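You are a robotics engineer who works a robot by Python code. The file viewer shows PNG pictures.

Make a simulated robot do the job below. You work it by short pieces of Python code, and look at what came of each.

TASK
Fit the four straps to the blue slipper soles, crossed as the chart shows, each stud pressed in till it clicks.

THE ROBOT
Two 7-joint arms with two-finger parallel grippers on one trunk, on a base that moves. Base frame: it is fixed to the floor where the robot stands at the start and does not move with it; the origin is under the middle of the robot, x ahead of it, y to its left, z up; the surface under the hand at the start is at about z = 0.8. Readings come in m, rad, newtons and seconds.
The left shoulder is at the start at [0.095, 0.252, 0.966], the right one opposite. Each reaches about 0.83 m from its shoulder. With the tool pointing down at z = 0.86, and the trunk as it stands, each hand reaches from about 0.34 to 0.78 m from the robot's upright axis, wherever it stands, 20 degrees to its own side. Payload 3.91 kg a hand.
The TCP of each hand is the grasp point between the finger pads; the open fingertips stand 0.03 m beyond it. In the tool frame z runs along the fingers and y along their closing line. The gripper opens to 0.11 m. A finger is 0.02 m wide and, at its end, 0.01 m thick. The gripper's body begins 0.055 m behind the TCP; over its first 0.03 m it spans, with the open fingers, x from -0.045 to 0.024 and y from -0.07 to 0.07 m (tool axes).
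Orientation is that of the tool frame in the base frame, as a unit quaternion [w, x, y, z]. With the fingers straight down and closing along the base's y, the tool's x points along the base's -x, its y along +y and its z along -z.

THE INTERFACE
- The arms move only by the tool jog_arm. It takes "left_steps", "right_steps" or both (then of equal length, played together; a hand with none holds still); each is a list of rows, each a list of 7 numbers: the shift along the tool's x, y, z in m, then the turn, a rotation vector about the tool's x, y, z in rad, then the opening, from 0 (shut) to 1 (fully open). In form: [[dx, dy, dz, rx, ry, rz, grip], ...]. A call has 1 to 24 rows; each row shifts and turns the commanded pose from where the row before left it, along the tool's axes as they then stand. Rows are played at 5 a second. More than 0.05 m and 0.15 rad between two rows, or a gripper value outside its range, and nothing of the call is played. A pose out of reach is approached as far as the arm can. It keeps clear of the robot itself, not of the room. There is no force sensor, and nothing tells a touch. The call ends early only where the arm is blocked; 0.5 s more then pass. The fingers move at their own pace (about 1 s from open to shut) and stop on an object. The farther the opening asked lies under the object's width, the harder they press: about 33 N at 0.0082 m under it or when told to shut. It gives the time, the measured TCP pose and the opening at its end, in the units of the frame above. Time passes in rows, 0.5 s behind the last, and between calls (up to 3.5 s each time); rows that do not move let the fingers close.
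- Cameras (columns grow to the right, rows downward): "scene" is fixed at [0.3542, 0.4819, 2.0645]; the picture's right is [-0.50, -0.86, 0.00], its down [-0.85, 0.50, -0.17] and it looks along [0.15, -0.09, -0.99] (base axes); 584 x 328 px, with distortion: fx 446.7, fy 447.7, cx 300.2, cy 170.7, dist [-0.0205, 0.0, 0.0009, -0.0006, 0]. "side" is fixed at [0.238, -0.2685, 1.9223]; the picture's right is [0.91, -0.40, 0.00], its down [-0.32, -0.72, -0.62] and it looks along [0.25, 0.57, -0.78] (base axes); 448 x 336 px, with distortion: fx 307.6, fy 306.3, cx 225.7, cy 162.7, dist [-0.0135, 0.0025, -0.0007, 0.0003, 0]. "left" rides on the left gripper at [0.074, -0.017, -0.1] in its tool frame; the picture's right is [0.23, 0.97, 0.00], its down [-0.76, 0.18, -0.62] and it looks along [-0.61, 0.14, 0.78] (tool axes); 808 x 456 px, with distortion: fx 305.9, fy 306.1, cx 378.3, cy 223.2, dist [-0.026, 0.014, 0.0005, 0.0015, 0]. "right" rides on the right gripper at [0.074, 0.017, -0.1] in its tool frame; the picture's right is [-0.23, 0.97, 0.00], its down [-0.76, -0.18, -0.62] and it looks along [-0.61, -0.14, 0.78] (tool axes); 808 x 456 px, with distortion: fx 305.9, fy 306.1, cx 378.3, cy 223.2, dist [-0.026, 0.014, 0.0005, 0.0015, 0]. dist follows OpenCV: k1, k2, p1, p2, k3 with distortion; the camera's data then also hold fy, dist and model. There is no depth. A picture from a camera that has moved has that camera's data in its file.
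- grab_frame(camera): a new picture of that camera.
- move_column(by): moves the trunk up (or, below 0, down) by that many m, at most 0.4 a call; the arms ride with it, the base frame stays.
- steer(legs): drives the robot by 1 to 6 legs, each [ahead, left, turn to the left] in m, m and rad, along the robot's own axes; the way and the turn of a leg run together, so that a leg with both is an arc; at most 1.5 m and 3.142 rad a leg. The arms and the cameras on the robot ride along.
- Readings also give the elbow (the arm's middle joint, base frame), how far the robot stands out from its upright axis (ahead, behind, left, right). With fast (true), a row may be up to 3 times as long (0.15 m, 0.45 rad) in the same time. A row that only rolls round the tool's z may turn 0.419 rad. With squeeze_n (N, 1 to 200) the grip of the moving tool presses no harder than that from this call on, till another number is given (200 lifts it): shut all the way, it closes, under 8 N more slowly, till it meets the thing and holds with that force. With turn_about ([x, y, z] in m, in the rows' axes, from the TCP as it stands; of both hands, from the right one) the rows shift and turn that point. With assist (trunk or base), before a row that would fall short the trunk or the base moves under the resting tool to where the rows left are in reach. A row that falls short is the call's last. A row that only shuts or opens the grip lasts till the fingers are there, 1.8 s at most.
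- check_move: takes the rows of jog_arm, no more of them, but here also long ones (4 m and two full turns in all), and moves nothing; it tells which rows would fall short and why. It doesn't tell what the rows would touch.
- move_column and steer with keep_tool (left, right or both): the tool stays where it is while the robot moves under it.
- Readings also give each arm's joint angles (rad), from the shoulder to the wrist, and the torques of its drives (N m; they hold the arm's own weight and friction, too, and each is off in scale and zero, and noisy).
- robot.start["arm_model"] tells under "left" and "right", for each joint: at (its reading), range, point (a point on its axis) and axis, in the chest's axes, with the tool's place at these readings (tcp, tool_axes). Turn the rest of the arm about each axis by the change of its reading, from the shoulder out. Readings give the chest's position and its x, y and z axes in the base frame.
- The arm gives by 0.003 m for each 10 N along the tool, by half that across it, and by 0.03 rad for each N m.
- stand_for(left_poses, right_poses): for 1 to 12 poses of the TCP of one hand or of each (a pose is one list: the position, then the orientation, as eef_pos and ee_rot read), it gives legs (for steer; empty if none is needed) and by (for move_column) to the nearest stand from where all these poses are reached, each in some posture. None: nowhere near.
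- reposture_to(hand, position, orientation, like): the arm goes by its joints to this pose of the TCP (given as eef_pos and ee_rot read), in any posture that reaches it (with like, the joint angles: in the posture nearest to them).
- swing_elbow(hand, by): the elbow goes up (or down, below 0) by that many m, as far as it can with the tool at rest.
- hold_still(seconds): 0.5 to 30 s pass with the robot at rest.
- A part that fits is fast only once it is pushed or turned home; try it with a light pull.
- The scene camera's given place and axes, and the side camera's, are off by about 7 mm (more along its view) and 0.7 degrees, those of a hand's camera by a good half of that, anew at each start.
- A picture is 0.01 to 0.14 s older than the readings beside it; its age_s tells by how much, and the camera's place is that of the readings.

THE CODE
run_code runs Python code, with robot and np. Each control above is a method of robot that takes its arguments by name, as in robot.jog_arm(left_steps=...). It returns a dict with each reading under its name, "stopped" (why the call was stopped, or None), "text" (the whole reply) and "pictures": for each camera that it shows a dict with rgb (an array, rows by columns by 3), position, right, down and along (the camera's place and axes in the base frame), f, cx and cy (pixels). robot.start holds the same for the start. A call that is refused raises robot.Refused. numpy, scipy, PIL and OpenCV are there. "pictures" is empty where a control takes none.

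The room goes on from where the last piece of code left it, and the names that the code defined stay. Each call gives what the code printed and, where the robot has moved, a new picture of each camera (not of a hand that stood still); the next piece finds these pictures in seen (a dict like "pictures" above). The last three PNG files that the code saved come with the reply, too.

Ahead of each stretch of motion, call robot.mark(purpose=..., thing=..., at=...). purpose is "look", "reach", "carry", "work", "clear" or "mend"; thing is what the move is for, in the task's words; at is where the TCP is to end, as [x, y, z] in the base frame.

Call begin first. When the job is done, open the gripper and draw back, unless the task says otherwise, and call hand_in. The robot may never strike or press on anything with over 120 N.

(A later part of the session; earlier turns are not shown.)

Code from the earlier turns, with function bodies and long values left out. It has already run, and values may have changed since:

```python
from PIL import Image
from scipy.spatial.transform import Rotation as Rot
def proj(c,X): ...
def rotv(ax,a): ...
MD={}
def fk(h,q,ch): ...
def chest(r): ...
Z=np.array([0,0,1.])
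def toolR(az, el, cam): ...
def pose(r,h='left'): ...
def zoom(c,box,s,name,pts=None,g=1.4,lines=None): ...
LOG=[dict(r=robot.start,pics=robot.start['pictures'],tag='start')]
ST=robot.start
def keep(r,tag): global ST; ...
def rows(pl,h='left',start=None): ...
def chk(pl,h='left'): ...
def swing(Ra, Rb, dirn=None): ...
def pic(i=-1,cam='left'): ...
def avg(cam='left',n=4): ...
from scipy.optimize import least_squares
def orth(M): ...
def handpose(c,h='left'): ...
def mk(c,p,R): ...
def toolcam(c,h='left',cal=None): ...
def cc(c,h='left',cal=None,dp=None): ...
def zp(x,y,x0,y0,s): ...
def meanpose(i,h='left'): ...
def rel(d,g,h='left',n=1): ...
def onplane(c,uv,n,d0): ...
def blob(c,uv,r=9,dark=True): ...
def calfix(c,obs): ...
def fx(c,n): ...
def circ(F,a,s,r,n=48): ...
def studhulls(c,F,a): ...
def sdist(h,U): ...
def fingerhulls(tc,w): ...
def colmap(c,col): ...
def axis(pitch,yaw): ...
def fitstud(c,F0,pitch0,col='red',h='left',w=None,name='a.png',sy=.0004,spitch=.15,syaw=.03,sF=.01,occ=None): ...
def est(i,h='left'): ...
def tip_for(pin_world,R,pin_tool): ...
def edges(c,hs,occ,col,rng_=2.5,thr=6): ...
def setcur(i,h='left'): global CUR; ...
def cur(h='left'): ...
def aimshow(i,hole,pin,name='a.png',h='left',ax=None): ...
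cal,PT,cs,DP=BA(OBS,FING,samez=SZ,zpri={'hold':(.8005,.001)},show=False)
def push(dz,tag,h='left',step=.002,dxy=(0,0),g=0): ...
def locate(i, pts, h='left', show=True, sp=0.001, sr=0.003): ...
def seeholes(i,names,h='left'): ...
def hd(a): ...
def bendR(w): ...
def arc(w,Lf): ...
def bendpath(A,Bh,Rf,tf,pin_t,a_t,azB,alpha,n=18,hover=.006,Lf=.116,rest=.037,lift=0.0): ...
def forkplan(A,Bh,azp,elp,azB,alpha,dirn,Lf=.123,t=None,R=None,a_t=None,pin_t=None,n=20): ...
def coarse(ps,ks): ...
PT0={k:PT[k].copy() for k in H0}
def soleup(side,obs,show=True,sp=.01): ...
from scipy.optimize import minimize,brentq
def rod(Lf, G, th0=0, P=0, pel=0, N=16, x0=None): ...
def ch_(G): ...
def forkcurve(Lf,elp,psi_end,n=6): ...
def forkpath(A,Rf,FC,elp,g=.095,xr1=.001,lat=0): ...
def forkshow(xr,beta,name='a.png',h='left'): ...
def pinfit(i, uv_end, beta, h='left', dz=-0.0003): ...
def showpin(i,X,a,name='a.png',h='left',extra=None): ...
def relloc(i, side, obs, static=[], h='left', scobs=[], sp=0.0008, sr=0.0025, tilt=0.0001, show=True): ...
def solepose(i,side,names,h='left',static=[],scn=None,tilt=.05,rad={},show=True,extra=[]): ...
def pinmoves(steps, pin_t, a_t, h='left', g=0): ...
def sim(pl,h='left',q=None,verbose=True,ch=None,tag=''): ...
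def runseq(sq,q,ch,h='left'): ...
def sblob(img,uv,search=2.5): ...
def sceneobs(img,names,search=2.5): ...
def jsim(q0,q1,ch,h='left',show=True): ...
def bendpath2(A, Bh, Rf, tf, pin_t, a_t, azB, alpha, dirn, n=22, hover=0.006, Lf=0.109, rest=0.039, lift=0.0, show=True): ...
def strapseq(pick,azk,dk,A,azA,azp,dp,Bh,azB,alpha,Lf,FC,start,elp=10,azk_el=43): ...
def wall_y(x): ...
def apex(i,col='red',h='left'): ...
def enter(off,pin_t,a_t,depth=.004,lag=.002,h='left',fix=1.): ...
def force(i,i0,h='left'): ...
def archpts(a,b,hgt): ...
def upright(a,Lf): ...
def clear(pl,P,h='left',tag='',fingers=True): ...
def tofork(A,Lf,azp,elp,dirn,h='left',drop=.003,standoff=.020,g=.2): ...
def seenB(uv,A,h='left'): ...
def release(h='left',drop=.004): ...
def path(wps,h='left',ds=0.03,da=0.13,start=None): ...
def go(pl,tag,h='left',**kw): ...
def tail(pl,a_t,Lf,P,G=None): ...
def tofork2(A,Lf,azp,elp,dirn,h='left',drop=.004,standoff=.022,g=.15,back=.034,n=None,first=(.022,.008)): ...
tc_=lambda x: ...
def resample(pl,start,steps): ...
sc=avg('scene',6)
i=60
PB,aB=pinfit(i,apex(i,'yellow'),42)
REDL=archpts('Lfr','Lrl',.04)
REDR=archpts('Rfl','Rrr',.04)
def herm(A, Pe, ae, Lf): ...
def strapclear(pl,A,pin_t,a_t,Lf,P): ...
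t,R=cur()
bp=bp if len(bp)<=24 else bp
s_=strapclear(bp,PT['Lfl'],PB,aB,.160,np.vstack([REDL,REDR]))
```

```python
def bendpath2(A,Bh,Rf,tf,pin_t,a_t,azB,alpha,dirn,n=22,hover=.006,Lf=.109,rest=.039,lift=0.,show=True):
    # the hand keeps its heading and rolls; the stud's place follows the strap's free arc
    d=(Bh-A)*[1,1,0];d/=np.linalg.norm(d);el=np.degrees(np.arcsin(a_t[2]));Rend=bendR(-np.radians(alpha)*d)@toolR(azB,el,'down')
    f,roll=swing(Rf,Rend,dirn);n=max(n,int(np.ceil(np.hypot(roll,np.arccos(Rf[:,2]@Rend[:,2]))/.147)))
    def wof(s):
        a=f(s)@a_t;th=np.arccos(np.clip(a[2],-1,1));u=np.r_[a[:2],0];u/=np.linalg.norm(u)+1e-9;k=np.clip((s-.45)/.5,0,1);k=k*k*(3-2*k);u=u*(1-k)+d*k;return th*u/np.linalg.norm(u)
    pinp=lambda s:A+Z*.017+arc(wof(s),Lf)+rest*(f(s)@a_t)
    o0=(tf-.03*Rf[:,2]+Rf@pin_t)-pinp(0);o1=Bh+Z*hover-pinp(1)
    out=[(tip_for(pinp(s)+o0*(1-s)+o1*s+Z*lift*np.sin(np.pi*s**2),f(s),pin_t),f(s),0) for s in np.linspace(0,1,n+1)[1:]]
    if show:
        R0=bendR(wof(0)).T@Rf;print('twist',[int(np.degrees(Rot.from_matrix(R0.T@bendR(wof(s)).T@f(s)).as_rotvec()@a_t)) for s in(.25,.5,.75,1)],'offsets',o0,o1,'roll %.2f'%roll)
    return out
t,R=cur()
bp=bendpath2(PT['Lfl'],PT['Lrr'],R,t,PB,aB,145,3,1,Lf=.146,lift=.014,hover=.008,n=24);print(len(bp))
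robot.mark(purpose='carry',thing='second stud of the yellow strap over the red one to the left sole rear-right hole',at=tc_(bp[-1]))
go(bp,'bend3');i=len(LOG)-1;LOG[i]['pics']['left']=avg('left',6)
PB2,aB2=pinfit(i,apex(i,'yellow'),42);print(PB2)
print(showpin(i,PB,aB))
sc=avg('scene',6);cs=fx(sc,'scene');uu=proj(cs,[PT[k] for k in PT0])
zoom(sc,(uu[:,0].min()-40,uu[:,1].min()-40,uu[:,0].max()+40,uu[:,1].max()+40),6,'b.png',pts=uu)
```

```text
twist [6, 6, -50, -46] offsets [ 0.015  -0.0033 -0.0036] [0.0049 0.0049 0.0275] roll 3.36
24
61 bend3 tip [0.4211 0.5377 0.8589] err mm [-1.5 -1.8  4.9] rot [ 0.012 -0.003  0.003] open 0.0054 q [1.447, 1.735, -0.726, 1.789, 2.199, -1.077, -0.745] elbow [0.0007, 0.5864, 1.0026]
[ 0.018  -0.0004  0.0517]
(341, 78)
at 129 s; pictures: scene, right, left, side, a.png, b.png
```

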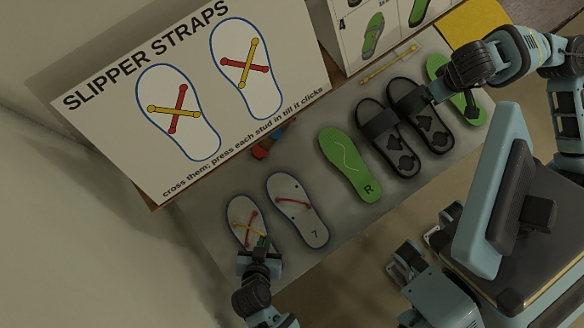

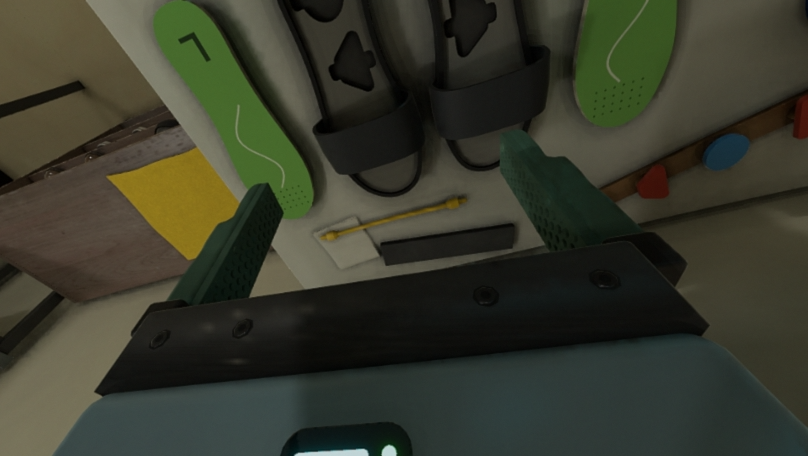

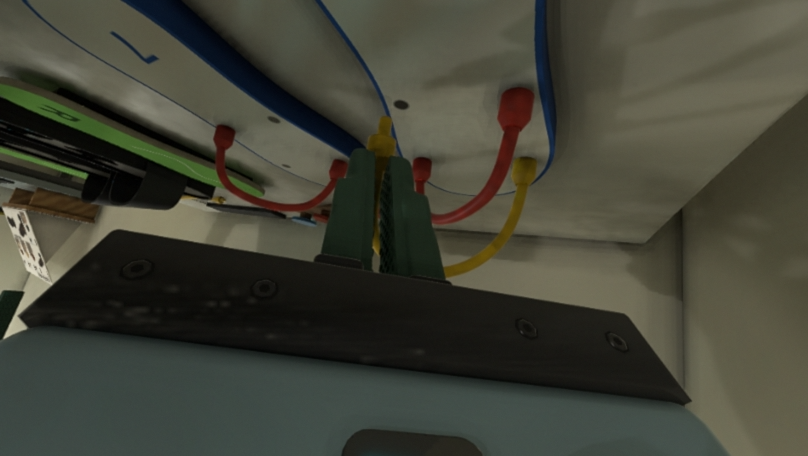

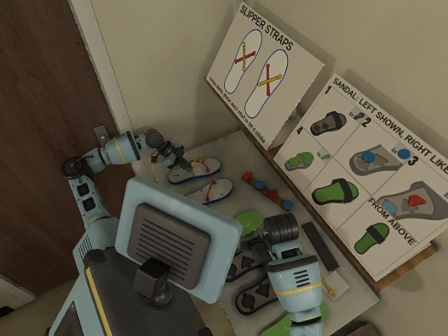

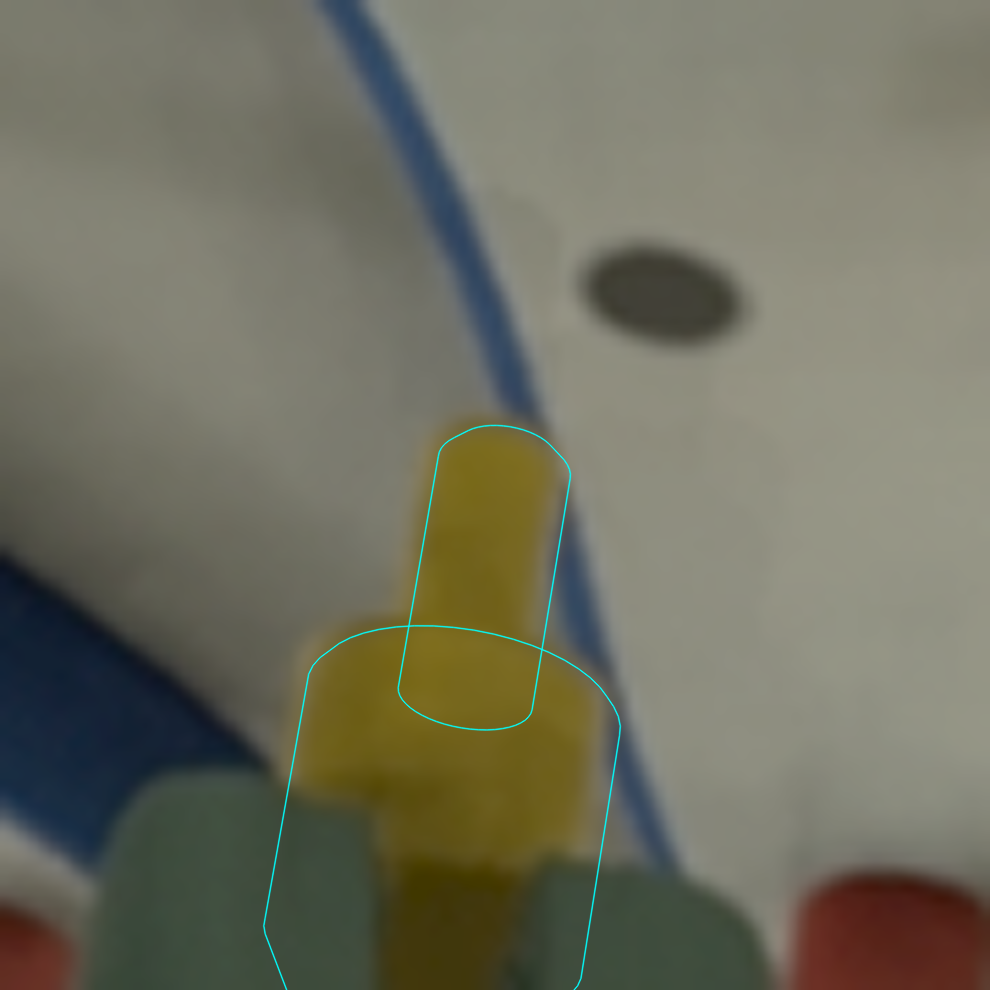

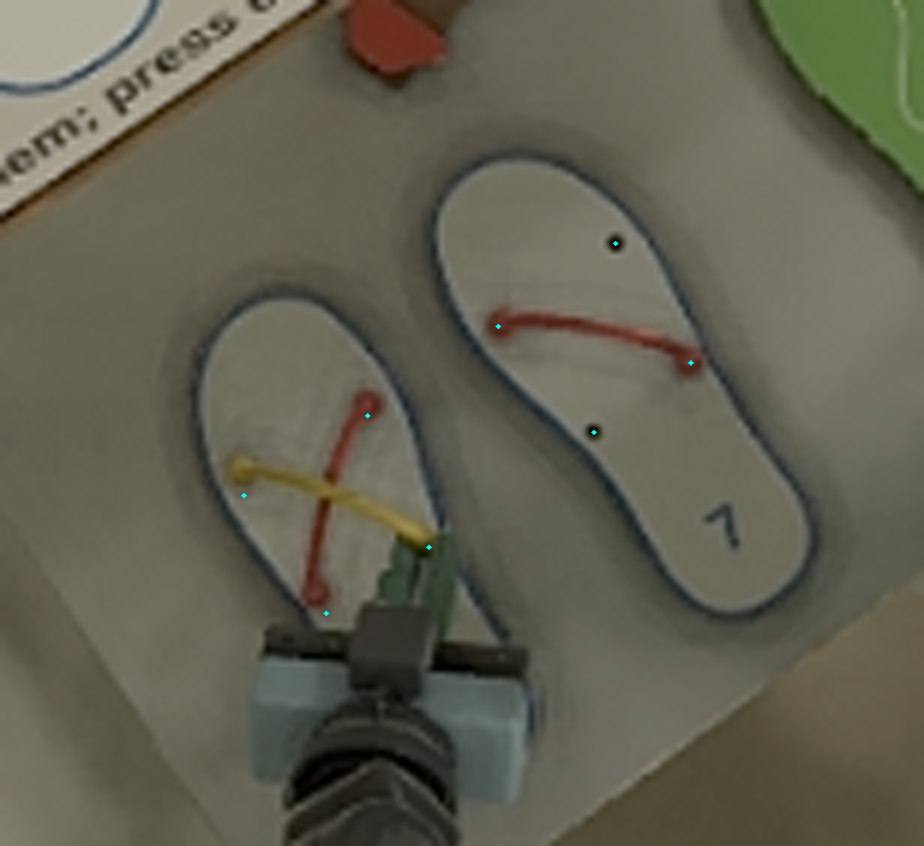

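```python
print(ST['text'])
i=61
c=cc(pic(i,'left'),'left',None,meanpose(i,'left'))
print(handpose(pic(i,'left'),'left')[0],pose(LOG[i]['r'],'left')[0])
zoom(pic(i),(200,60,570,230),4,'a.png',pts=proj(c,[PT[k] for k in PT0]),g=1.6)
print({k:np.round(proj(c,PT[k])[0],1).tolist() for k in PT0})
sd=avg('side',6);zoom(sd,(160,130,240,210),12,'b.png')
```

```text
time_s: 129.2
left_eef_pos: [0.4054, 0.5497, 0.8815]
left_ee_rot: [0.33, 0.273, 0.895, -0.123]
left_opening: 0.0054
left_joint angles: [1.447, 1.735, -0.726, 1.789, 2.199, -1.077, -0.745]
left_joint torques: [5.13, 2.53, 7.61, -4.1, 0.39, 0.34, -0.06]
left_elbow: [0.0007, 0.5864, 1.0026]
right_eef_pos: [0.4951, -0.0076, 1.0512]
right_ee_rot: [0.003, 0.003, 1.0, 0.006]
right_opening: 0.1097
right_joint angles: [2.693, 0.333, -1.356, 1.468, -1.145, 1.951, -1.724]
right_joint torques: [13.18, -0.69, 5.27, -2.42, -0.05, -0.02, -0.08]
right_elbow: [0.4263, -0.2754, 1.1136]
left joints allow a turn about the tool's z of: [2.269, -4.189]
trunk travel left (down, up): [-0.223, 0.291]
robot x, y, heading: [-0.0008, -0.0013, 0.145]
stands out: [0.536, 0.325, 0.664, 0.411]
chest position: [0.0772, 0.0064, 0.9757]
chest axes: [[0.7842, 0.1166, -0.6095], [-0.1434, 0.9897, 0.0048], [0.6037, 0.0836, 0.7928]]
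[0.4051 0.5482 0.8817] [0.4054 0.5497 0.8815]
{'Rfr': [286.5, 165.3], 'Rfl': [342.2, 161.8], 'Rrr': [225.7, 128.1], 'Rrl': [273.5, 118.9], 'Lfr': [425.3, 157.7], 'Lfl': [532.7, 154.0], 'Lrr': [396.7, 97.4], 'Lrl': [517.3, 80.4]}
at 129 s; pictures: a.png, b.png
```

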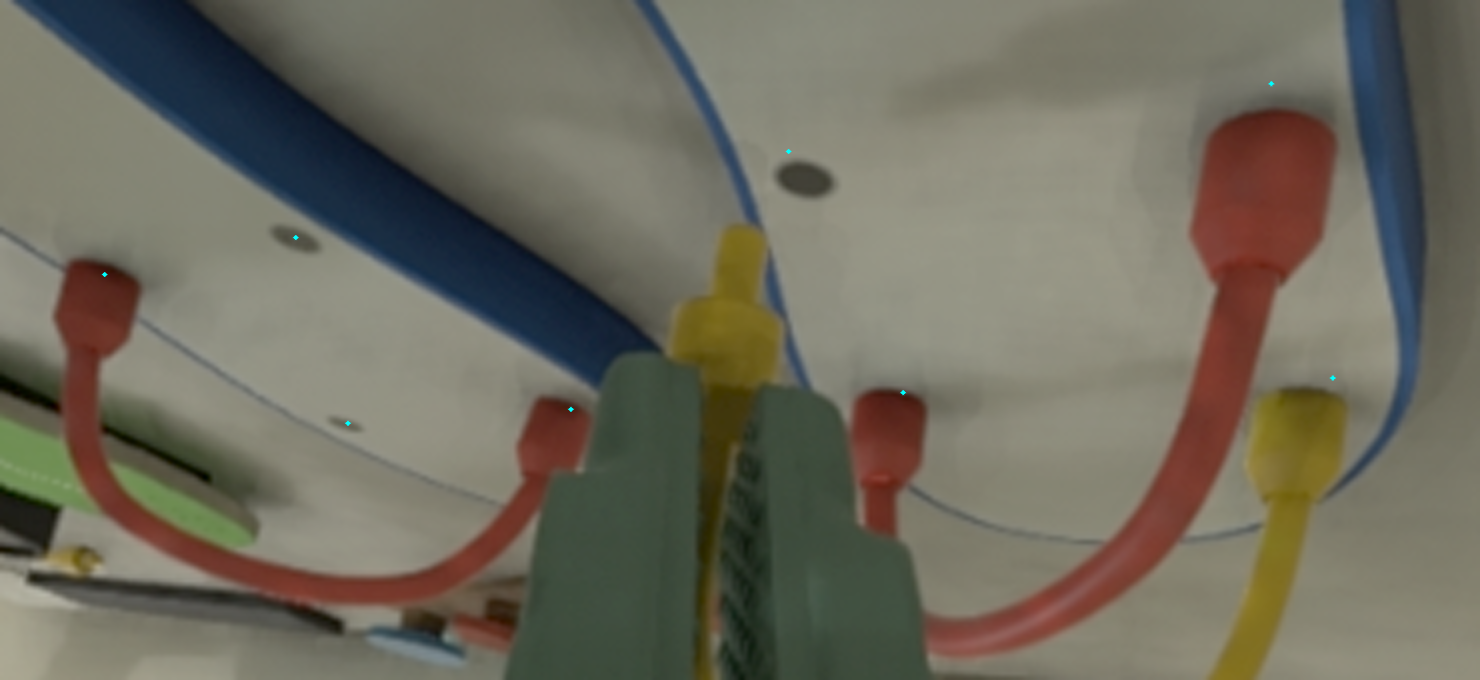

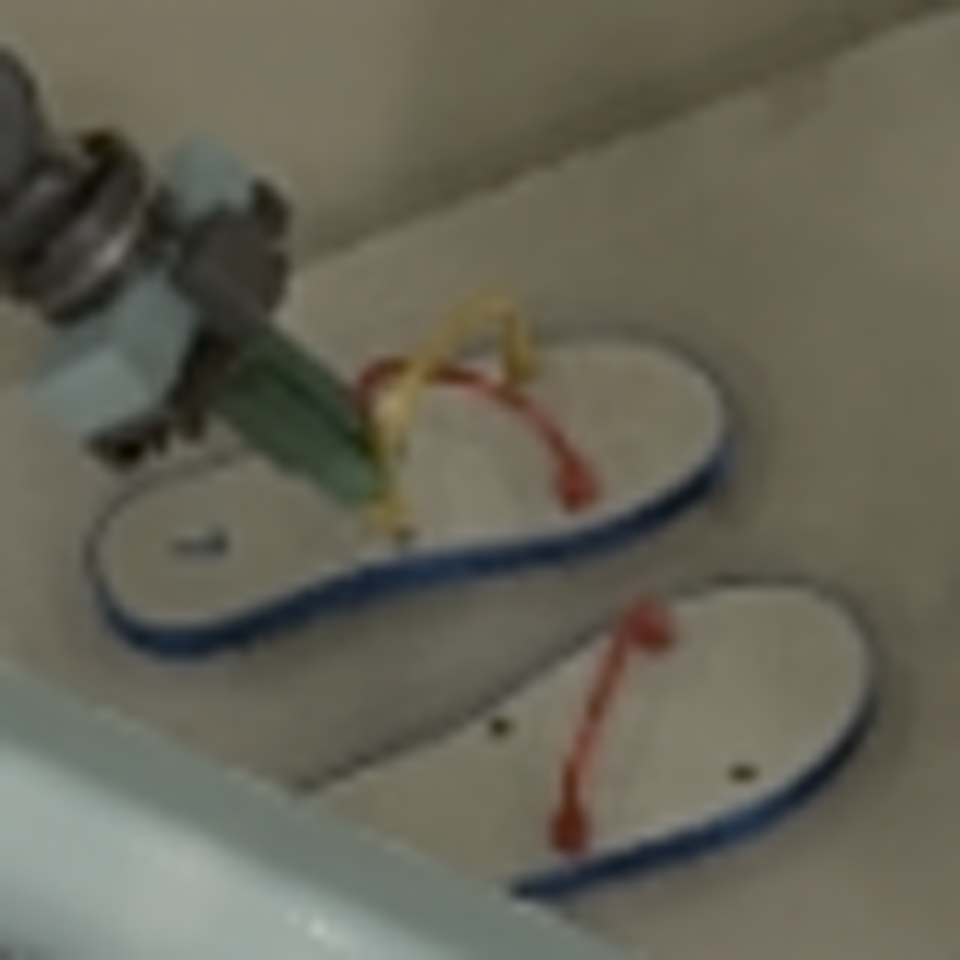

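```python
sd0=robot.start['pictures']['side']
a=zoom(sd0,(50,105,150,205),8,None);b=zoom(sd,(50,105,150,205),8,None);Image.fromarray(np.hstack([a,b])).save('a.png')
for k in range(44,62):
    r=LOG[k]['r'];print(k,LOG[k]['tag'],r['left_elbow'],r['left_joint torques'],r.get('chest position'),r['right_eef_pos'])
print([k for k in ST.keys()])
```

```text
44 pressB2 [0.0058, 0.592, 0.9616] [-1.61, 0.53, -1.24, -0.88, 1.74, -0.82, 0.1] [0.0774, 0.0096, 0.9767] [0.4982, -0.0043, 1.0517]
45 pullB2 [0.0095, 0.5933, 0.9627] [8.2, 2.92, 8.56, -0.38, -0.68, 0.39, -0.02] [0.0797, 0.012, 0.9774] [0.4976, -0.0026, 1.0515]
46 relB2 [0.0045, 0.5937, 0.9628] [6.2, 4.11, 7.37, -0.56, -0.59, 0.32, -0.06] [0.0796, 0.0119, 0.9775] [0.4976, -0.0027, 1.0513]
47 pre3 [0.0455, 0.5941, 0.9851] [10.46, 14.86, 9.37, -0.14, -0.14, 0.57, -0.04] [0.0794, 0.0118, 0.9777] [0.4975, -0.0028, 1.0514]
48 at3 [0.0498, 0.5953, 0.9891] [10.36, 14.89, 9.11, -0.47, -0.15, 0.68, -0.07] [0.0782, 0.0108, 0.9792] [0.4977, -0.0027, 1.0511]
49 at3 [0.054, 0.5945, 0.9979] [10.83, 14.45, 8.53, -0.79, -0.06, 0.62, -0.06] [0.0781, 0.0107, 0.9792] [0.4975, -0.0027, 1.0514]
50 close3 [0.0534, 0.5954, 0.9988] [9.97, 14.1, 8.11, -0.69, -0.15, 0.4, -0.09] [0.0779, 0.0107, 0.9793] [0.4974, -0.0028, 1.0514]
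51 carry3 [0.0432, 0.5896, 1.0291] [9.55, 15.15, 8.48, -1.83, -0.19, 0.6, -0.13] [0.079, 0.0112, 0.977] [0.4976, -0.0027, 1.0513]
52 over3 [0.0401, 0.5931, 0.9028] [9.14, 16.35, 8.64, 1.92, 0.17, 0.73, 0.0] [0.0791, 0.0113, 0.977] [0.4976, -0.0026, 1.0513]
53 enter3 [0.0416, 0.5965, 0.9262] [7.65, 15.09, 7.45, 0.99, -0.02, 0.14, -0.03] [0.0776, 0.011, 0.9769] [0.4974, -0.0029, 1.0513]
54 press3 [0.0352, 0.5923, 0.9136] [-0.15, 10.37, -0.44, 0.16, -0.65, -1.57, -0.13] [0.0772, 0.0106, 0.9772] [0.4981, -0.0044, 1.0498]
55 pull3 [0.041, 0.5957, 0.9225] [10.4, 16.57, 9.12, 0.88, 0.21, 0.85, -0.05] [0.0784, 0.0101, 0.977] [0.4991, -0.0035, 1.0505]
56 pull3b [0.0419, 0.5953, 0.9282] [10.2, 16.6, 8.93, 0.93, 0.25, 0.82, -0.04] [0.0784, 0.0102, 0.9771] [0.499, -0.0033, 1.0504]
57 rel3 [0.0436, 0.5957, 0.9227] [8.97, 15.47, 8.54, 0.85, 0.14, 0.68, -0.13] [0.0783, 0.0102, 0.9771] [0.4991, -0.0034, 1.0503]
58 tofork3 [0.0431, 0.574, 0.8466] [7.82, 15.79, 5.82, 2.22, 0.14, 0.93, -0.15] [0.0796, 0.0118, 0.9756] [0.4991, -0.0033, 1.0502]
59 fork3 [0.0931, 0.5844, 0.8875] [11.44, 13.56, 8.63, 2.51, 0.05, 1.05, -0.03] [0.08, 0.0113, 0.9773] [0.4991, -0.0033, 1.0502]
60 close3b [0.0931, 0.5844, 0.8875] [11.95, 13.44, 8.15, 2.32, 0.17, 0.98, -0.11] [0.0799, 0.0113, 0.9773] [0.499, -0.0034, 1.0502]
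61 bend3 [0.0007, 0.5864, 1.0026] [5.13, 2.53, 7.61, -4.1, 0.39, 0.34, -0.06] [0.0772, 0.0064, 0.9757] [0.4951, -0.0076, 1.0512]
['stopped', 'text', 'time_s', 'left_eef_pos', 'left_ee_rot', 'left_opening', 'left_joint angles', 'left_joint torques', 'left_elbow', 'right_eef_pos', 'right_ee_rot', 'right_opening', 'right_joint angles', 'right_joint torques', 'right_elbow', "left joints allow a turn about the tool's z of", 'trunk travel left (down, up)', 'robot x, y, heading', 'stands out', 'chest position', 'chest axes', 'pictures']
at 129 s; pictures: a.png
```

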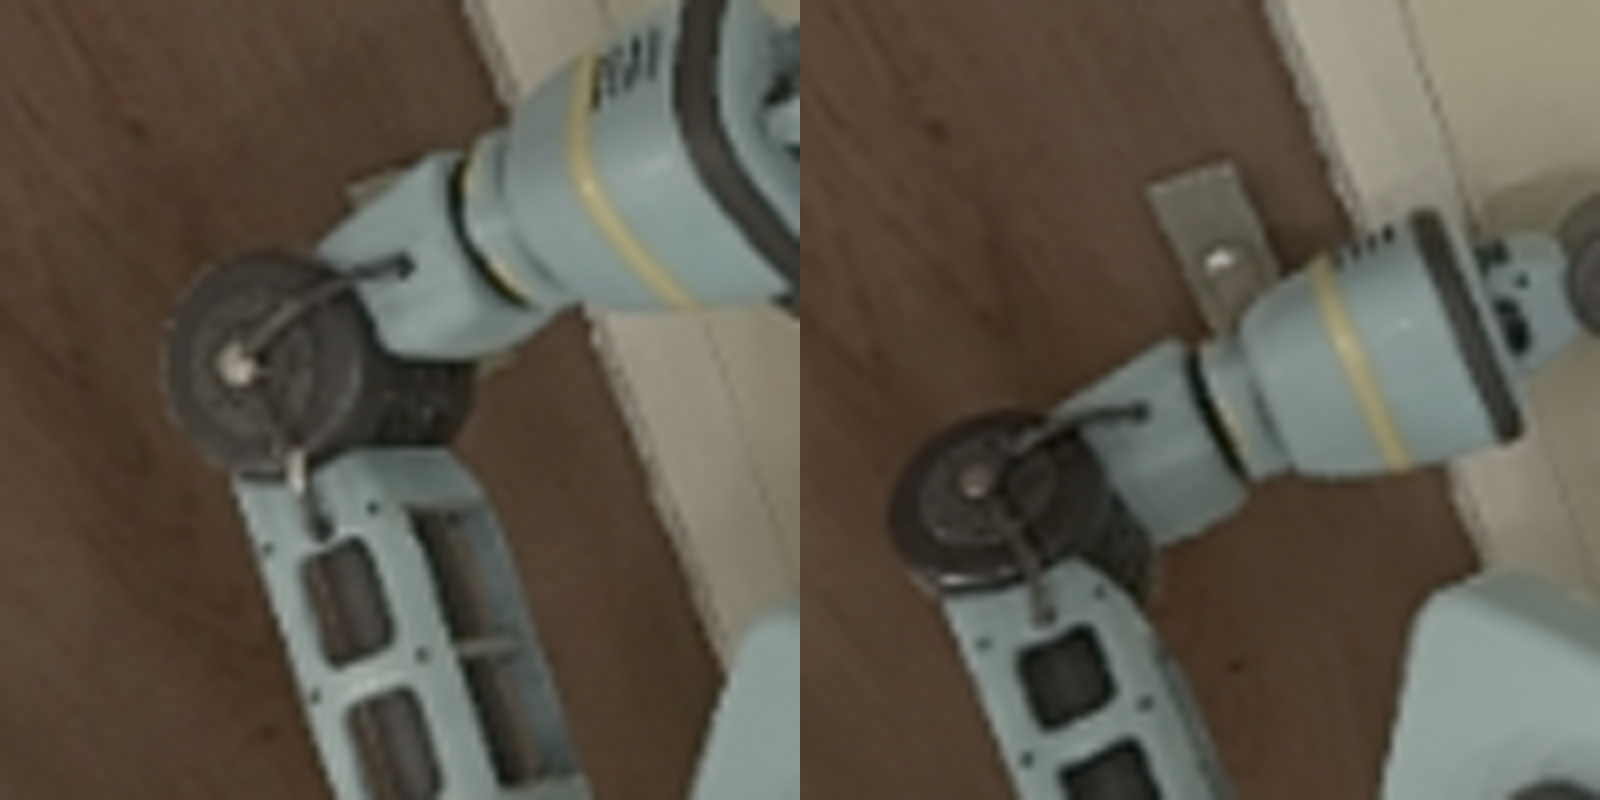

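```python
# a picture in which the handle is free
print([ (k,list(LOG[k]['pics'])) for k in range(50,62)])
cd=fx(sd,'side');n_=np.array([-.095,1,0])
for nm,uv in dict(spindle=(102.3,137.5),plate_tl=(93.3,128.3),plate_tr=(103.5,125.3),lever_r=(110,148.5),lever_l=(76,155.5)).items():
    print(nm,[np.round(onplane(cd,np.array(uv)-[0,2.5],n_,.688-o),3).tolist() for o in(0,.03,.06)])
q=np.array(ST['left_joint angles']);p,R_,ps,axs=fk('left',q,chest(ST));print(np.round(ps,3));print(np.round(axs,2))
print(np.round(proj(cd,ps),1))
for k in range(0,62):
    r=LOG[k]['r']
    if 'left_elbow' in r: print(k,LOG[k]['tag'],r['left_elbow'],r['left_joint torques'][:4],r['chest position'])
```

```text
[(50, ['left']), (51, ['left']), (52, ['left']), (53, ['left']), (54, ['left']), (55, ['left']), (56, ['left']), (57, ['left']), (58, ['left']), (59, ['left']), (60, ['left']), (61, ['left'])]
spindle [[0.119, 0.699, 1.016], [0.123, 0.67, 1.044], [0.126, 0.64, 1.072]]
plate_tl [[0.103, 0.698, 1.074], [0.107, 0.668, 1.101], [0.111, 0.639, 1.127]]
plate_tr [[0.141, 0.701, 1.073], [0.143, 0.672, 1.099], [0.146, 0.642, 1.126]]
lever_r [[0.13, 0.7, 0.944], [0.133, 0.671, 0.974], [0.136, 0.641, 1.005]]
lever_l [[0.002, 0.688, 0.969], [0.009, 0.659, 0.999], [0.017, 0.63, 1.028]]
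[[0.067 0.189 0.964]
 [0.057 0.258 0.965]
 [0.031 0.354 0.977]
 [0.    0.585 1.007]
 [0.097 0.618 1.015]
 [0.306 0.626 1.024]
 [0.335 0.604 0.983]]
[[ 0.14 -0.99 -0.  ]
 [ 0.7   0.1   0.71]
 [ 0.26 -0.96 -0.12]
 [ 0.04  0.13 -0.99]
 [-1.   -0.04 -0.04]
 [ 0.01 -0.88  0.47]
 [-0.52  0.4   0.75]]
[[116.9 263.2]
 [109.6 244.6]
 [ 95.7 220.6]
 [ 75.  166.8]
 [ 99.9 151.3]
 [153.3 133.4]
 [163.4 142.3]]
0 start [0.0855, 0.5344, 1.1417] [6.1, 12.39, 6.2, -4.05] [0.0795, 0.0001, 0.9785]
1 turn [0.0611, 0.4802, 1.2161] [14.63, 4.94, 5.21, -5.41] [0.0734, 0.0325, 0.9784]
2 in1 [0.0926, 0.5278, 1.1527] [16.84, 3.97, 7.31, -4.56] [0.0732, 0.0325, 0.9786]
3 in2 [0.1209, 0.5308, 1.1221] [16.62, 2.02, 7.68, -4.16] [0.0721, 0.0327, 0.9777]
4 in3 [0.1705, 0.5265, 1.0719] [18.99, -0.04, 8.04, -2.38] [0.0726, 0.0324, 0.9784]
5 pre1 [0.1873, 0.5305, 1.0134] [19.73, 0.42, 8.49, -1.52] [0.072, 0.0327, 0.9778]
6 at1 [0.1877, 0.5335, 0.9831] [16.97, -0.49, 7.29, -0.61] [0.0712, 0.0315, 0.98]
7 close1 [0.1897, 0.5329, 0.9814] [17.17, -1.3, 6.69, -1.41] [0.0712, 0.0313, 0.98]
8 lift1 [0.1527, 0.5566, 1.0064] [18.27, 0.8, 8.81, -1.26] [0.0722, 0.0322, 0.9775]
9 roll1 [0.1044, 0.5793, 0.9988] [17.86, 0.69, 8.84, -1.33] [0.0734, 0.0336, 0.9733]
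10 over1 [0.0596, 0.5942, 0.9807] [16.62, 0.59, 9.17, -0.49] [0.0734, 0.0327, 0.9751]
11 aim1 [0.046, 0.5973, 0.9739] [16.13, -0.09, 9.26, -0.4] [0.0734, 0.0326, 0.9752]
12 half1 [0.0487, 0.5986, 0.9801] [13.51, 0.66, 6.75, -0.25] [0.0716, 0.032, 0.9762]
13 press1 [0.0437, 0.5974, 0.9799] [9.48, 0.35, 3.11, -0.08] [0.0711, 0.0317, 0.9763]
14 press1b [0.0467, 0.5961, 0.9778] [6.54, 0.72, 0.34, -0.43] [0.0705, 0.0317, 0.9768]
15 press1c [0.0447, 0.597, 0.9755] [3.17, 0.71, -2.38, -0.6] [0.0702, 0.0315, 0.9768]
16 pull1 [0.0467, 0.6006, 0.981] [17.2, 1.13, 9.2, -0.17] [0.0733, 0.0324, 0.9776]
17 rel1 [0.0204, 0.6003, 0.9837] [15.58, 1.06, 8.88, -0.86] [0.0733, 0.0323, 0.9777]
18 prefork1 [0.025, 0.5989, 0.976] [17.7, -1.21, 9.37, -0.85] [0.0744, 0.0316, 0.9718]
19 fork1a [0.0677, 0.5952, 0.977] [17.94, -0.22, 8.8, -0.01] [0.073, 0.0325, 0.9752]
20 fork1b [0.0845, 0.5894, 0.9665] [18.53, 0.41, 9.04, 0.02] [0.0729, 0.0326, 0.9752]
21 closeB1 [0.0845, 0.5894, 0.9665] [18.61, -0.32, 9.12, -0.14] [0.0729, 0.0326, 0.9752]
22 bend1 [0.0644, 0.5924, 0.9789] [16.45, 0.48, 8.96, -0.41] [0.0723, 0.0322, 0.9777]
23 aimB1 [0.0642, 0.5955, 0.9804] [16.76, 0.16, 8.76, 0.14] [0.0724, 0.0322, 0.9777]
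24 inB1 [0.058, 0.5943, 0.9793] [13.88, 0.6, 6.43, 1.31] [0.0723, 0.0321, 0.9778]
25 inB1b [0.0344, 0.5968, 0.9893] [8.94, 1.42, 3.35, 0.98] [0.0718, 0.0318, 0.9778]
26 pressB1 [0.0299, 0.5984, 0.9839] [3.24, 2.1, -2.26, 1.49] [0.0714, 0.0322, 0.9781]
27 pullB1 [0.0321, 0.598, 0.9947] [15.77, 1.4, 9.2, -0.88] [0.0716, 0.0314, 0.9773]
28 relB1 [0.0055, 0.6006, 0.9929] [13.47, 1.89, 8.18, -1.3] [0.0727, 0.0314, 0.9801]
29 turn2 [0.0096, 0.5932, 0.9632] [7.32, 3.54, 7.75, -1.15] [0.0785, 0.0119, 0.9778]
30 pre2 [0.2937, 0.4952, 1.0105] [21.5, 1.44, 5.91, -2.11] [0.0803, 0.0118, 0.9734]
31 at2 [0.3015, 0.4914, 0.9941] [21.82, 0.89, 5.82, -1.98] [0.0804, 0.0118, 0.9734]
32 close2 [0.3, 0.4914, 0.9985] [19.67, 0.98, 5.21, -2.7] [0.0803, 0.0115, 0.9734]
33 over2 [0.0527, 0.5986, 0.9683] [9.84, 2.65, 8.34, -0.24] [0.0787, 0.0111, 0.9772]
34 in2 [0.0574, 0.5981, 0.9722] [7.9, 2.12, 6.32, 0.04] [0.0785, 0.0109, 0.9772]
35 press2 [0.0534, 0.5958, 0.9716] [-1.83, 2.8, -2.53, 1.17] [0.076, 0.0096, 0.9765]
36 pull2 [0.0554, 0.5991, 0.9744] [10.48, 2.31, 8.79, -0.77] [0.0797, 0.0117, 0.977]
37 rel2 [0.0458, 0.5992, 0.9691] [9.01, 3.73, 7.94, -0.75] [0.0795, 0.0116, 0.9771]
38 prefork2 [0.0939, 0.5927, 0.9891] [9.21, 4.01, 6.95, -1.21] [0.0796, 0.0116, 0.9743]
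39 fork2 [0.1115, 0.5926, 0.9833] [11.69, 2.63, 8.1, -0.54] [0.0789, 0.0115, 0.976]
40 closeB2 [0.1162, 0.5931, 0.983] [12.46, 2.98, 8.47, -0.67] [0.0787, 0.0114, 0.976]
41 bend2 [0.0834, 0.5962, 0.9743] [10.85, 1.18, 7.85, -0.45] [0.0794, 0.0119, 0.9772]
42 inB2 [0.0662, 0.595, 0.972] [7.02, 0.03, 5.2, -0.89] [0.0794, 0.0114, 0.9772]
43 inB2b [0.0094, 0.5947, 0.963] [3.12, 0.1, 3.33, -1.03] [0.0787, 0.0102, 0.9779]
44 pressB2 [0.0058, 0.592, 0.9616] [-1.61, 0.53, -1.24, -0.88] [0.0774, 0.0096, 0.9767]
45 pullB2 [0.0095, 0.5933, 0.9627] [8.2, 2.92, 8.56, -0.38] [0.0797, 0.012, 0.9774]
46 relB2 [0.0045, 0.5937, 0.9628] [6.2, 4.11, 7.37, -0.56] [0.0796, 0.0119, 0.9775]
47 pre3 [0.0455, 0.5941, 0.9851] [10.46, 14.86, 9.37, -0.14] [0.0794, 0.0118, 0.9777]
48 at3 [0.0498, 0.5953, 0.9891] [10.36, 14.89, 9.11, -0.47] [0.0782, 0.0108, 0.9792]
49 at3 [0.054, 0.5945, 0.9979] [10.83, 14.45, 8.53, -0.79] [0.0781, 0.0107, 0.9792]
50 close3 [0.0534, 0.5954, 0.9988] [9.97, 14.1, 8.11, -0.69] [0.0779, 0.0107, 0.9793]
51 carry3 [0.0432, 0.5896, 1.0291] [9.55, 15.15, 8.48, -1.83] [0.079, 0.0112, 0.977]
52 over3 [0.0401, 0.5931, 0.9028] [9.14, 16.35, 8.64, 1.92] [0.0791, 0.0113, 0.977]
53 enter3 [0.0416, 0.5965, 0.9262] [7.65, 15.09, 7.45, 0.99] [0.0776, 0.011, 0.9769]
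54 press3 [0.0352, 0.5923, 0.9136] [-0.15, 10.37, -0.44, 0.16] [0.0772, 0.0106, 0.9772]
55 pull3 [0.041, 0.5957, 0.9225] [10.4, 16.57, 9.12, 0.88] [0.0784, 0.0101, 0.977]
56 pull3b [0.0419, 0.5953, 0.9282] [10.2, 16.6, 8.93, 0.93] [0.0784, 0.0102, 0.9771]
57 rel3 [0.0436, 0.5957, 0.9227] [8.97, 15.47, 8.54, 0.85] [0.0783, 0.0102, 0.9771]
58 tofork3 [0.0431, 0.574, 0.8466] [7.82, 15.79, 5.82, 2.22] [0.0796, 0.0118, 0.9756]
59 fork3 [0.0931, 0.5844, 0.8875] [11.44, 13.56, 8.63, 2.51] [0.08, 0.0113, 0.9773]
60 close3b [0.0931, 0.5844, 0.8875] [11.95, 13.44, 8.15, 2.32] [0.0799, 0.0113, 0.9773]
61 bend3 [0.0007, 0.5864, 1.0026] [5.13, 2.53, 7.61, -4.1] [0.0772, 0.0064, 0.9757]
at 129 s; pictures: none, as the robot has not moved
```

```python
robot.mark(purpose='mend',thing='take the left forearm off the door handle',at=ST['left_eef_pos'])
r=keep(robot.steer(legs=[[0,-.03,0]],keep_tool='left'),'sidestep');print(r['text'])
i=len(LOG)-1;LOG[i]['pics']={'left':avg('left',6),'right':avg('right',6)}
print(showpin(i,PB,aB))
sd=avg('side',6);zoom(sd,(50,105,150,205),8,'b.png')
```

```text
time_s: 130.8
left_eef_pos: [0.4066, 0.5531, 0.8763]
left_ee_rot: [0.33, 0.272, 0.895, -0.129]
left_opening: 0.0054
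left_joint angles: [1.447, 1.723, -0.733, 1.682, 2.236, -1.134, -0.836]
left_joint torques: [7.32, 11.79, 8.88, -0.59, 0.4, 0.47, -0.05]
left_elbow: [0.0071, 0.5583, 0.9978]
right_eef_pos: [0.5026, -0.0319, 1.051]
right_ee_rot: [0.003, 0.004, 1.0, 0.003]
right_opening: 0.1097
right_joint angles: [2.693, 0.333, -1.354, 1.468, -1.145, 1.951, -1.724]
right_joint torques: [12.97, -0.49, 5.29, -2.07, -0.04, -0.09, -0.05]
right_elbow: [0.4305, -0.304, 1.1128]
trunk travel left (down, up): [-0.221, 0.293]
robot x, y, heading: [0.0036, -0.0332, 0.143]
stands out: [0.54, 0.323, 0.686, 0.405]
chest position: [0.0824, -0.0185, 0.9759]
chest axes: [[0.7824, 0.1136, -0.6123], [-0.1435, 0.9897, 0.0002], [0.606, 0.0877, 0.7906]]
(341, 78)
at 131 s; pictures: scene, right, left, side, a.png, b.png
```

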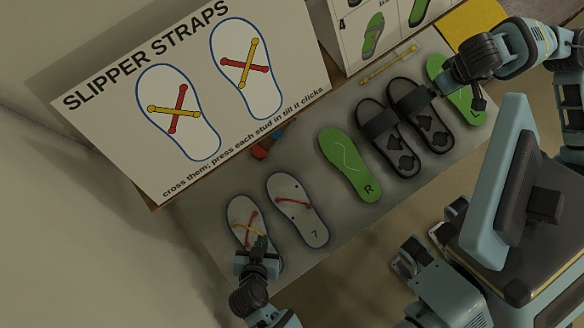

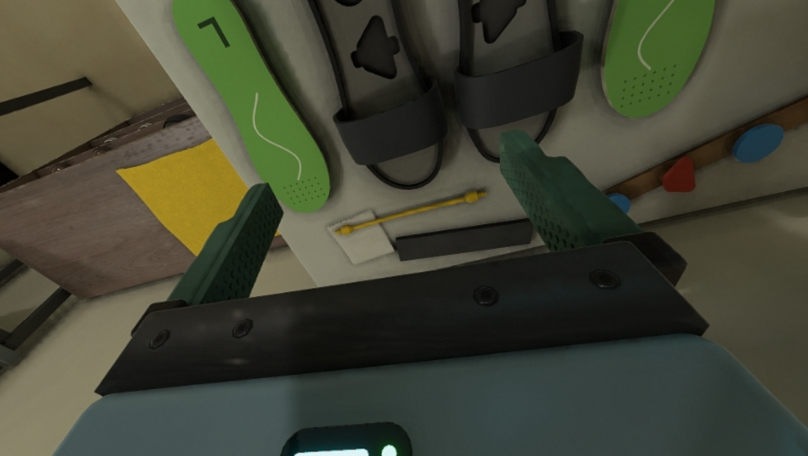

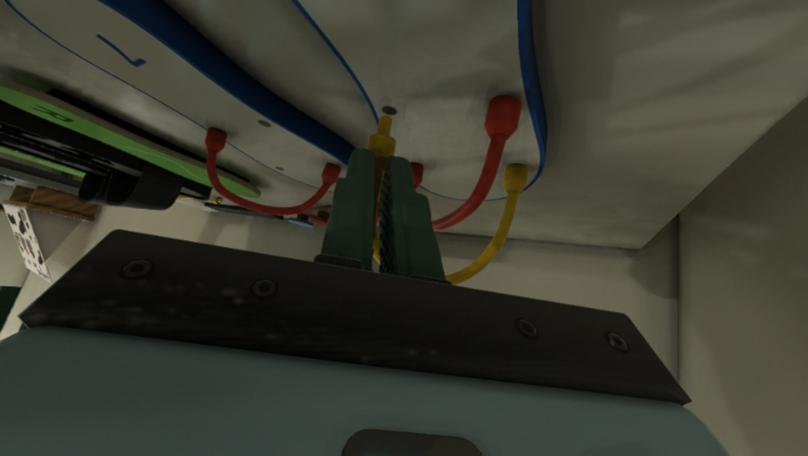

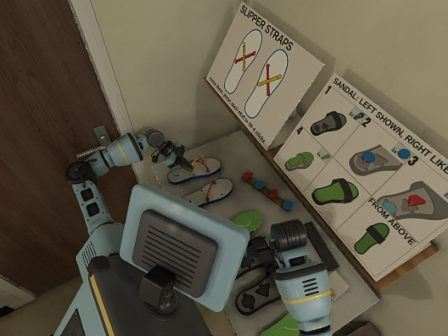

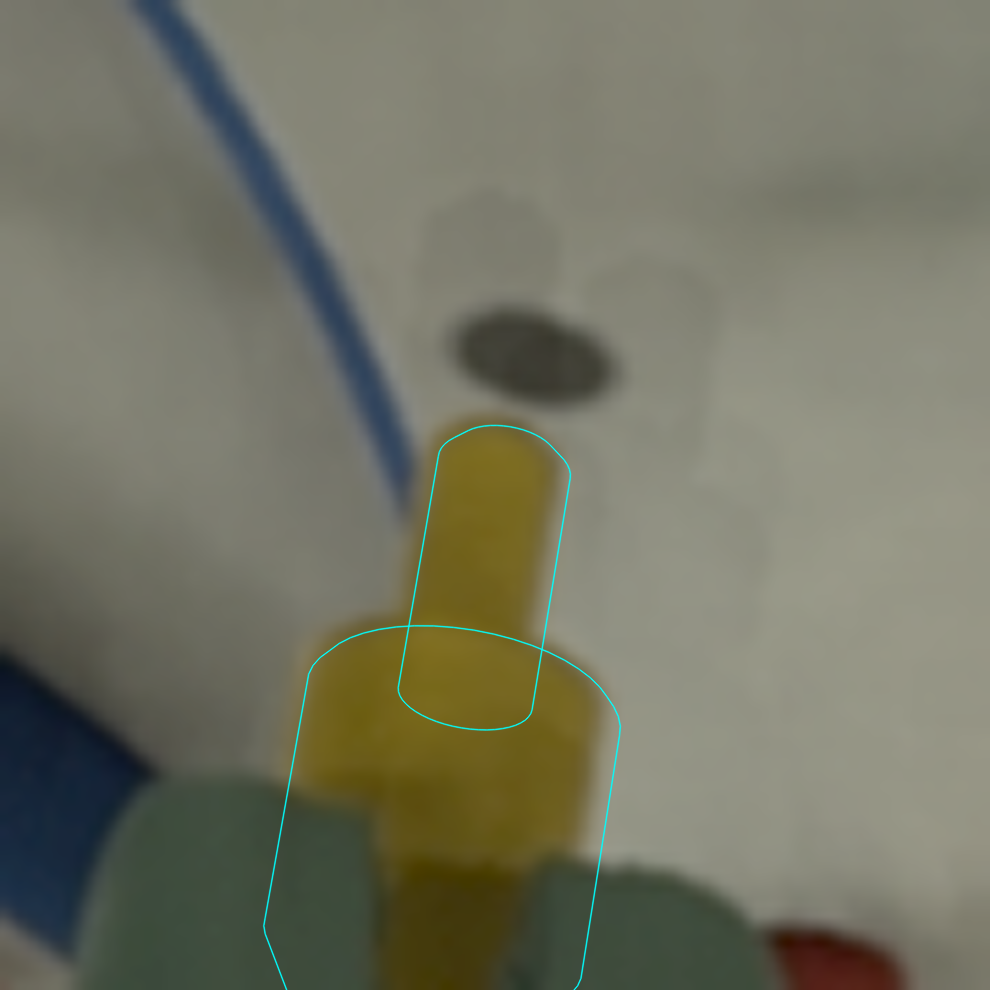

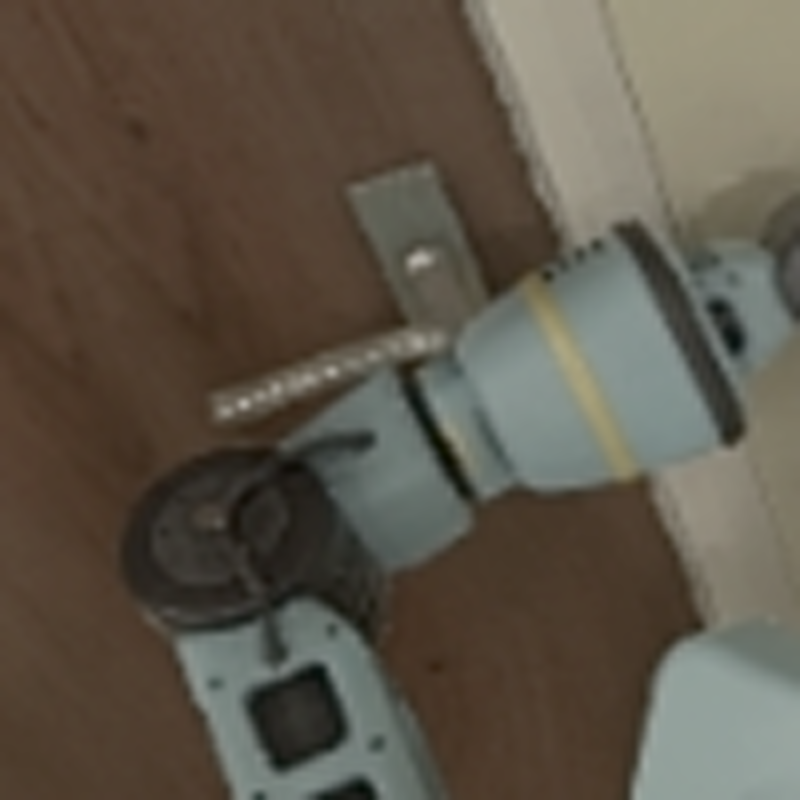

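```python
def gravreg(q,ch,h='left'):
    m=MD[h];Rc,pc=ch;R=Rc.copy();t=pc.copy();ps=[];axs=[];Rs=[]
    for k in range(7):
        ps.append(R@m['pt'][k]+t);axs.append(R@m['ax'][k])
        Ri=rotv(m['ax'][k],q[k]-m['at'][k]);t=t+R@(m['pt'][k]-Ri@m['pt'][k]);R=R@Ri;Rs.append(R.copy())
    Y=np.zeros((7,28))
    for j in range(7):
        for k in range(j,7):
            Y[j,4*k]=np.cross(ps[k]-ps[j],Z)@axs[j]
            for a in range(3): Y[j,4*k+1+a]=np.cross(Rs[k][:,a],Z)@axs[j]
    return np.c_[Y,np.eye(7)]
free=[k for k in range(len(LOG)) if 'left_joint angles' in LOG[k]['r'] and not any(s in LOG[k]['tag'] for s in('press','inB','half','in2','enter','bend3','side'))]
Ys={k:gravreg(np.array(LOG[k]['r']['left_joint angles']),chest(LOG[k]['r'])) for k in range(len(LOG))}
Am=np.vstack([Ys[k] for k in free]);bm=np.concatenate([LOG[k]['r']['left_joint torques'] for k in free])
th=least_squares(lambda x:np.r_[Am@x-bm,.01*x],np.zeros(35),loss='soft_l1',f_scale=.5).x
for k in range(len(LOG)):
    res=np.array(LOG[k]['r']['left_joint torques'])-Ys[k]@th
    if k>36 or np.abs(res).max()>2.5: print(k,LOG[k]['tag'],np.round(res,1),LOG[k]['r']['left_joint angles'][:3])
```

```text
12 half1 [-2.8  0.1 -2.3  0.3  0.  -0.6  0.1] [-0.826, 2.086, 1.553]
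13 press1 [-6.8 -0.1 -5.9  0.4  0.1 -1.5  0. ] [-0.833, 2.08, 1.545]
14 press1b [-9.7  0.3 -8.7 -0.   0.1 -2.2  0. ] [-0.841, 2.075, 1.536]
15 press1c [-13.    0.3 -11.4  -0.2   0.1  -3.1   0. ] [-0.843, 2.072, 1.534]
24 inB1 [-2.7  0.2 -2.4  1.8 -0.  -0.9 -0.1] [-0.841, 2.11, 1.574]
25 inB1b [-6.2  0.5 -5.3  1.7 -0.1 -1.6 -0.2] [-0.778, 2.047, 1.513]
26 pressB1 [-11.8   1.3 -10.9   2.1  -0.8  -3.   -0.2] [-0.792, 2.037, 1.504]
35 press2 [-11.7   0.3 -10.9   1.6   2.6  -1.6   0.1] [-0.71, 1.606, 1.459]
37 rel2 [-0.3  0.6 -0.2 -0.1  0.2 -0.1 -0. ] [-0.66, 1.581, 1.473]
38 prefork2 [-0.8  0.4  0.1 -0.1  0.  -0.1  0. ] [-0.553, 1.754, 1.353]
39 fork2 [-0.4  0.2 -0.1 -0.1 -0.   0.   0. ] [-0.689, 1.794, 1.339]
40 closeB2 [ 0.4  0.5  0.3 -0.2 -0.1 -0.  -0. ] [-0.684, 1.794, 1.34]
41 bend2 [ 0.3 -0.7  0.1  0.2  0.1  0.1 -0. ] [-0.75, 1.703, 1.552]
42 inB2 [-2.9 -1.8 -2.6 -0.3  0.6 -0.6 -0. ] [-0.756, 1.649, 1.541]
43 inB2b [-4.5 -2.2 -4.6 -0.6  1.1 -1.1  0.2] [-0.735, 1.47, 1.529]
44 pressB2 [-9.1 -1.6 -9.2 -0.6  2.4 -1.1  0.2] [-0.744, 1.463, 1.506]
45 pullB2 [ 0.4  0.4  0.6  0.  -0.1  0.1  0.1] [-0.719, 1.478, 1.518]
46 relB2 [-1.   0.3 -0.2  0.4  0.  -0.   0. ] [-0.62, 1.461, 1.59]
47 pre3 [ 0.2 -0.7  0.4  0.4 -0.1  0.   0. ] [0.312, 1.627, 0.391]
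48 at3 [ 0.1 -0.8  0.2  0.2 -0.1  0.1  0. ] [0.332, 1.648, 0.321]
49 at3 [ 0.2 -0.8 -0.3  0.2 -0.   0.1  0. ] [0.253, 1.686, 0.298]
50 close3 [-0.6 -1.2 -0.7  0.3 -0.1 -0.2 -0. ] [0.258, 1.682, 0.298]
51 carry3 [-0.1  0.5 -0.1 -0.  -0.1 -0.  -0.1] [0.609, 1.747, 0.3]
52 over3 [-0.3  0.1  0.1  0.5 -0.  -0.   0.1] [0.649, 1.361, 0.332]
53 enter3 [-2.  -1.2 -1.3  0.1 -0.2 -0.6  0.1] [0.675, 1.435, 0.227]
54 press3 [-9.7 -5.8 -9.1 -1.1 -0.9 -2.3 -0. ] [0.641, 1.389, 0.265]
55 pull3 [ 0.8  0.4  0.3 -0.1  0.   0.1  0. ] [0.675, 1.428, 0.213]
56 pull3b [ 0.6  0.4  0.2 -0.   0.1  0.1  0.1] [0.681, 1.435, 0.211]
57 rel3 [-0.7 -0.8 -0.2 -0.2 -0.1 -0.  -0. ] [0.67, 1.421, 0.223]
58 tofork3 [-0.1 -0.1 -0.4 -0.1 -0.  -0.1 -0.1] [0.7, 1.141, 0.726]
59 fork3 [-0.2  0.3  0.3  0.3 -0.1  0.   0.1] [1.176, 1.257, -0.11]
60 close3b [ 0.3  0.2 -0.2  0.1  0.  -0.  -0. ] [1.176, 1.257, -0.108]
61 bend3 [-1.9 -8.7 -1.1 -3.  -0.1 -0.1  0. ] [1.447, 1.735, -0.726]
62 sidestep [ 0.2  0.   0.2  0.4 -0.1  0.1  0. ] [1.447, 1.723, -0.733]
at 131 s; pictures: none, as the robot has not moved
```

```python
i=62;iFree=62
PB,aB=pinfit(i,apex(i,'yellow'),41.5);print(PB,aB)
sc=avg('scene',6);cs=fx(sc,'scene')
im=pic(i,'left');uh=blob(im,zp(533,357,341,78,11),12);u1=blob(im,(264,123),8);u2=blob(im,(279,169),6);print(uh,u1,u2)
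a=zoom(im,(470,80,550,210),8,None,g=1.6);b=zoom(sc,(220,190,285,255),16,None)
Image.fromarray(np.hstack([a,b])).save('a.png')
```

```text
[ 0.018  -0.0002  0.0518] [0.6626 0.     0.749 ]
(np.float64(388.8855119353935), np.float64(110.09005681094439)) (np.float64(263.7687211981567), np.float64(122.89026497695852)) (np.float64(279.4127741673436), np.float64(168.20176685621445))
at 131 s; pictures: a.png
```

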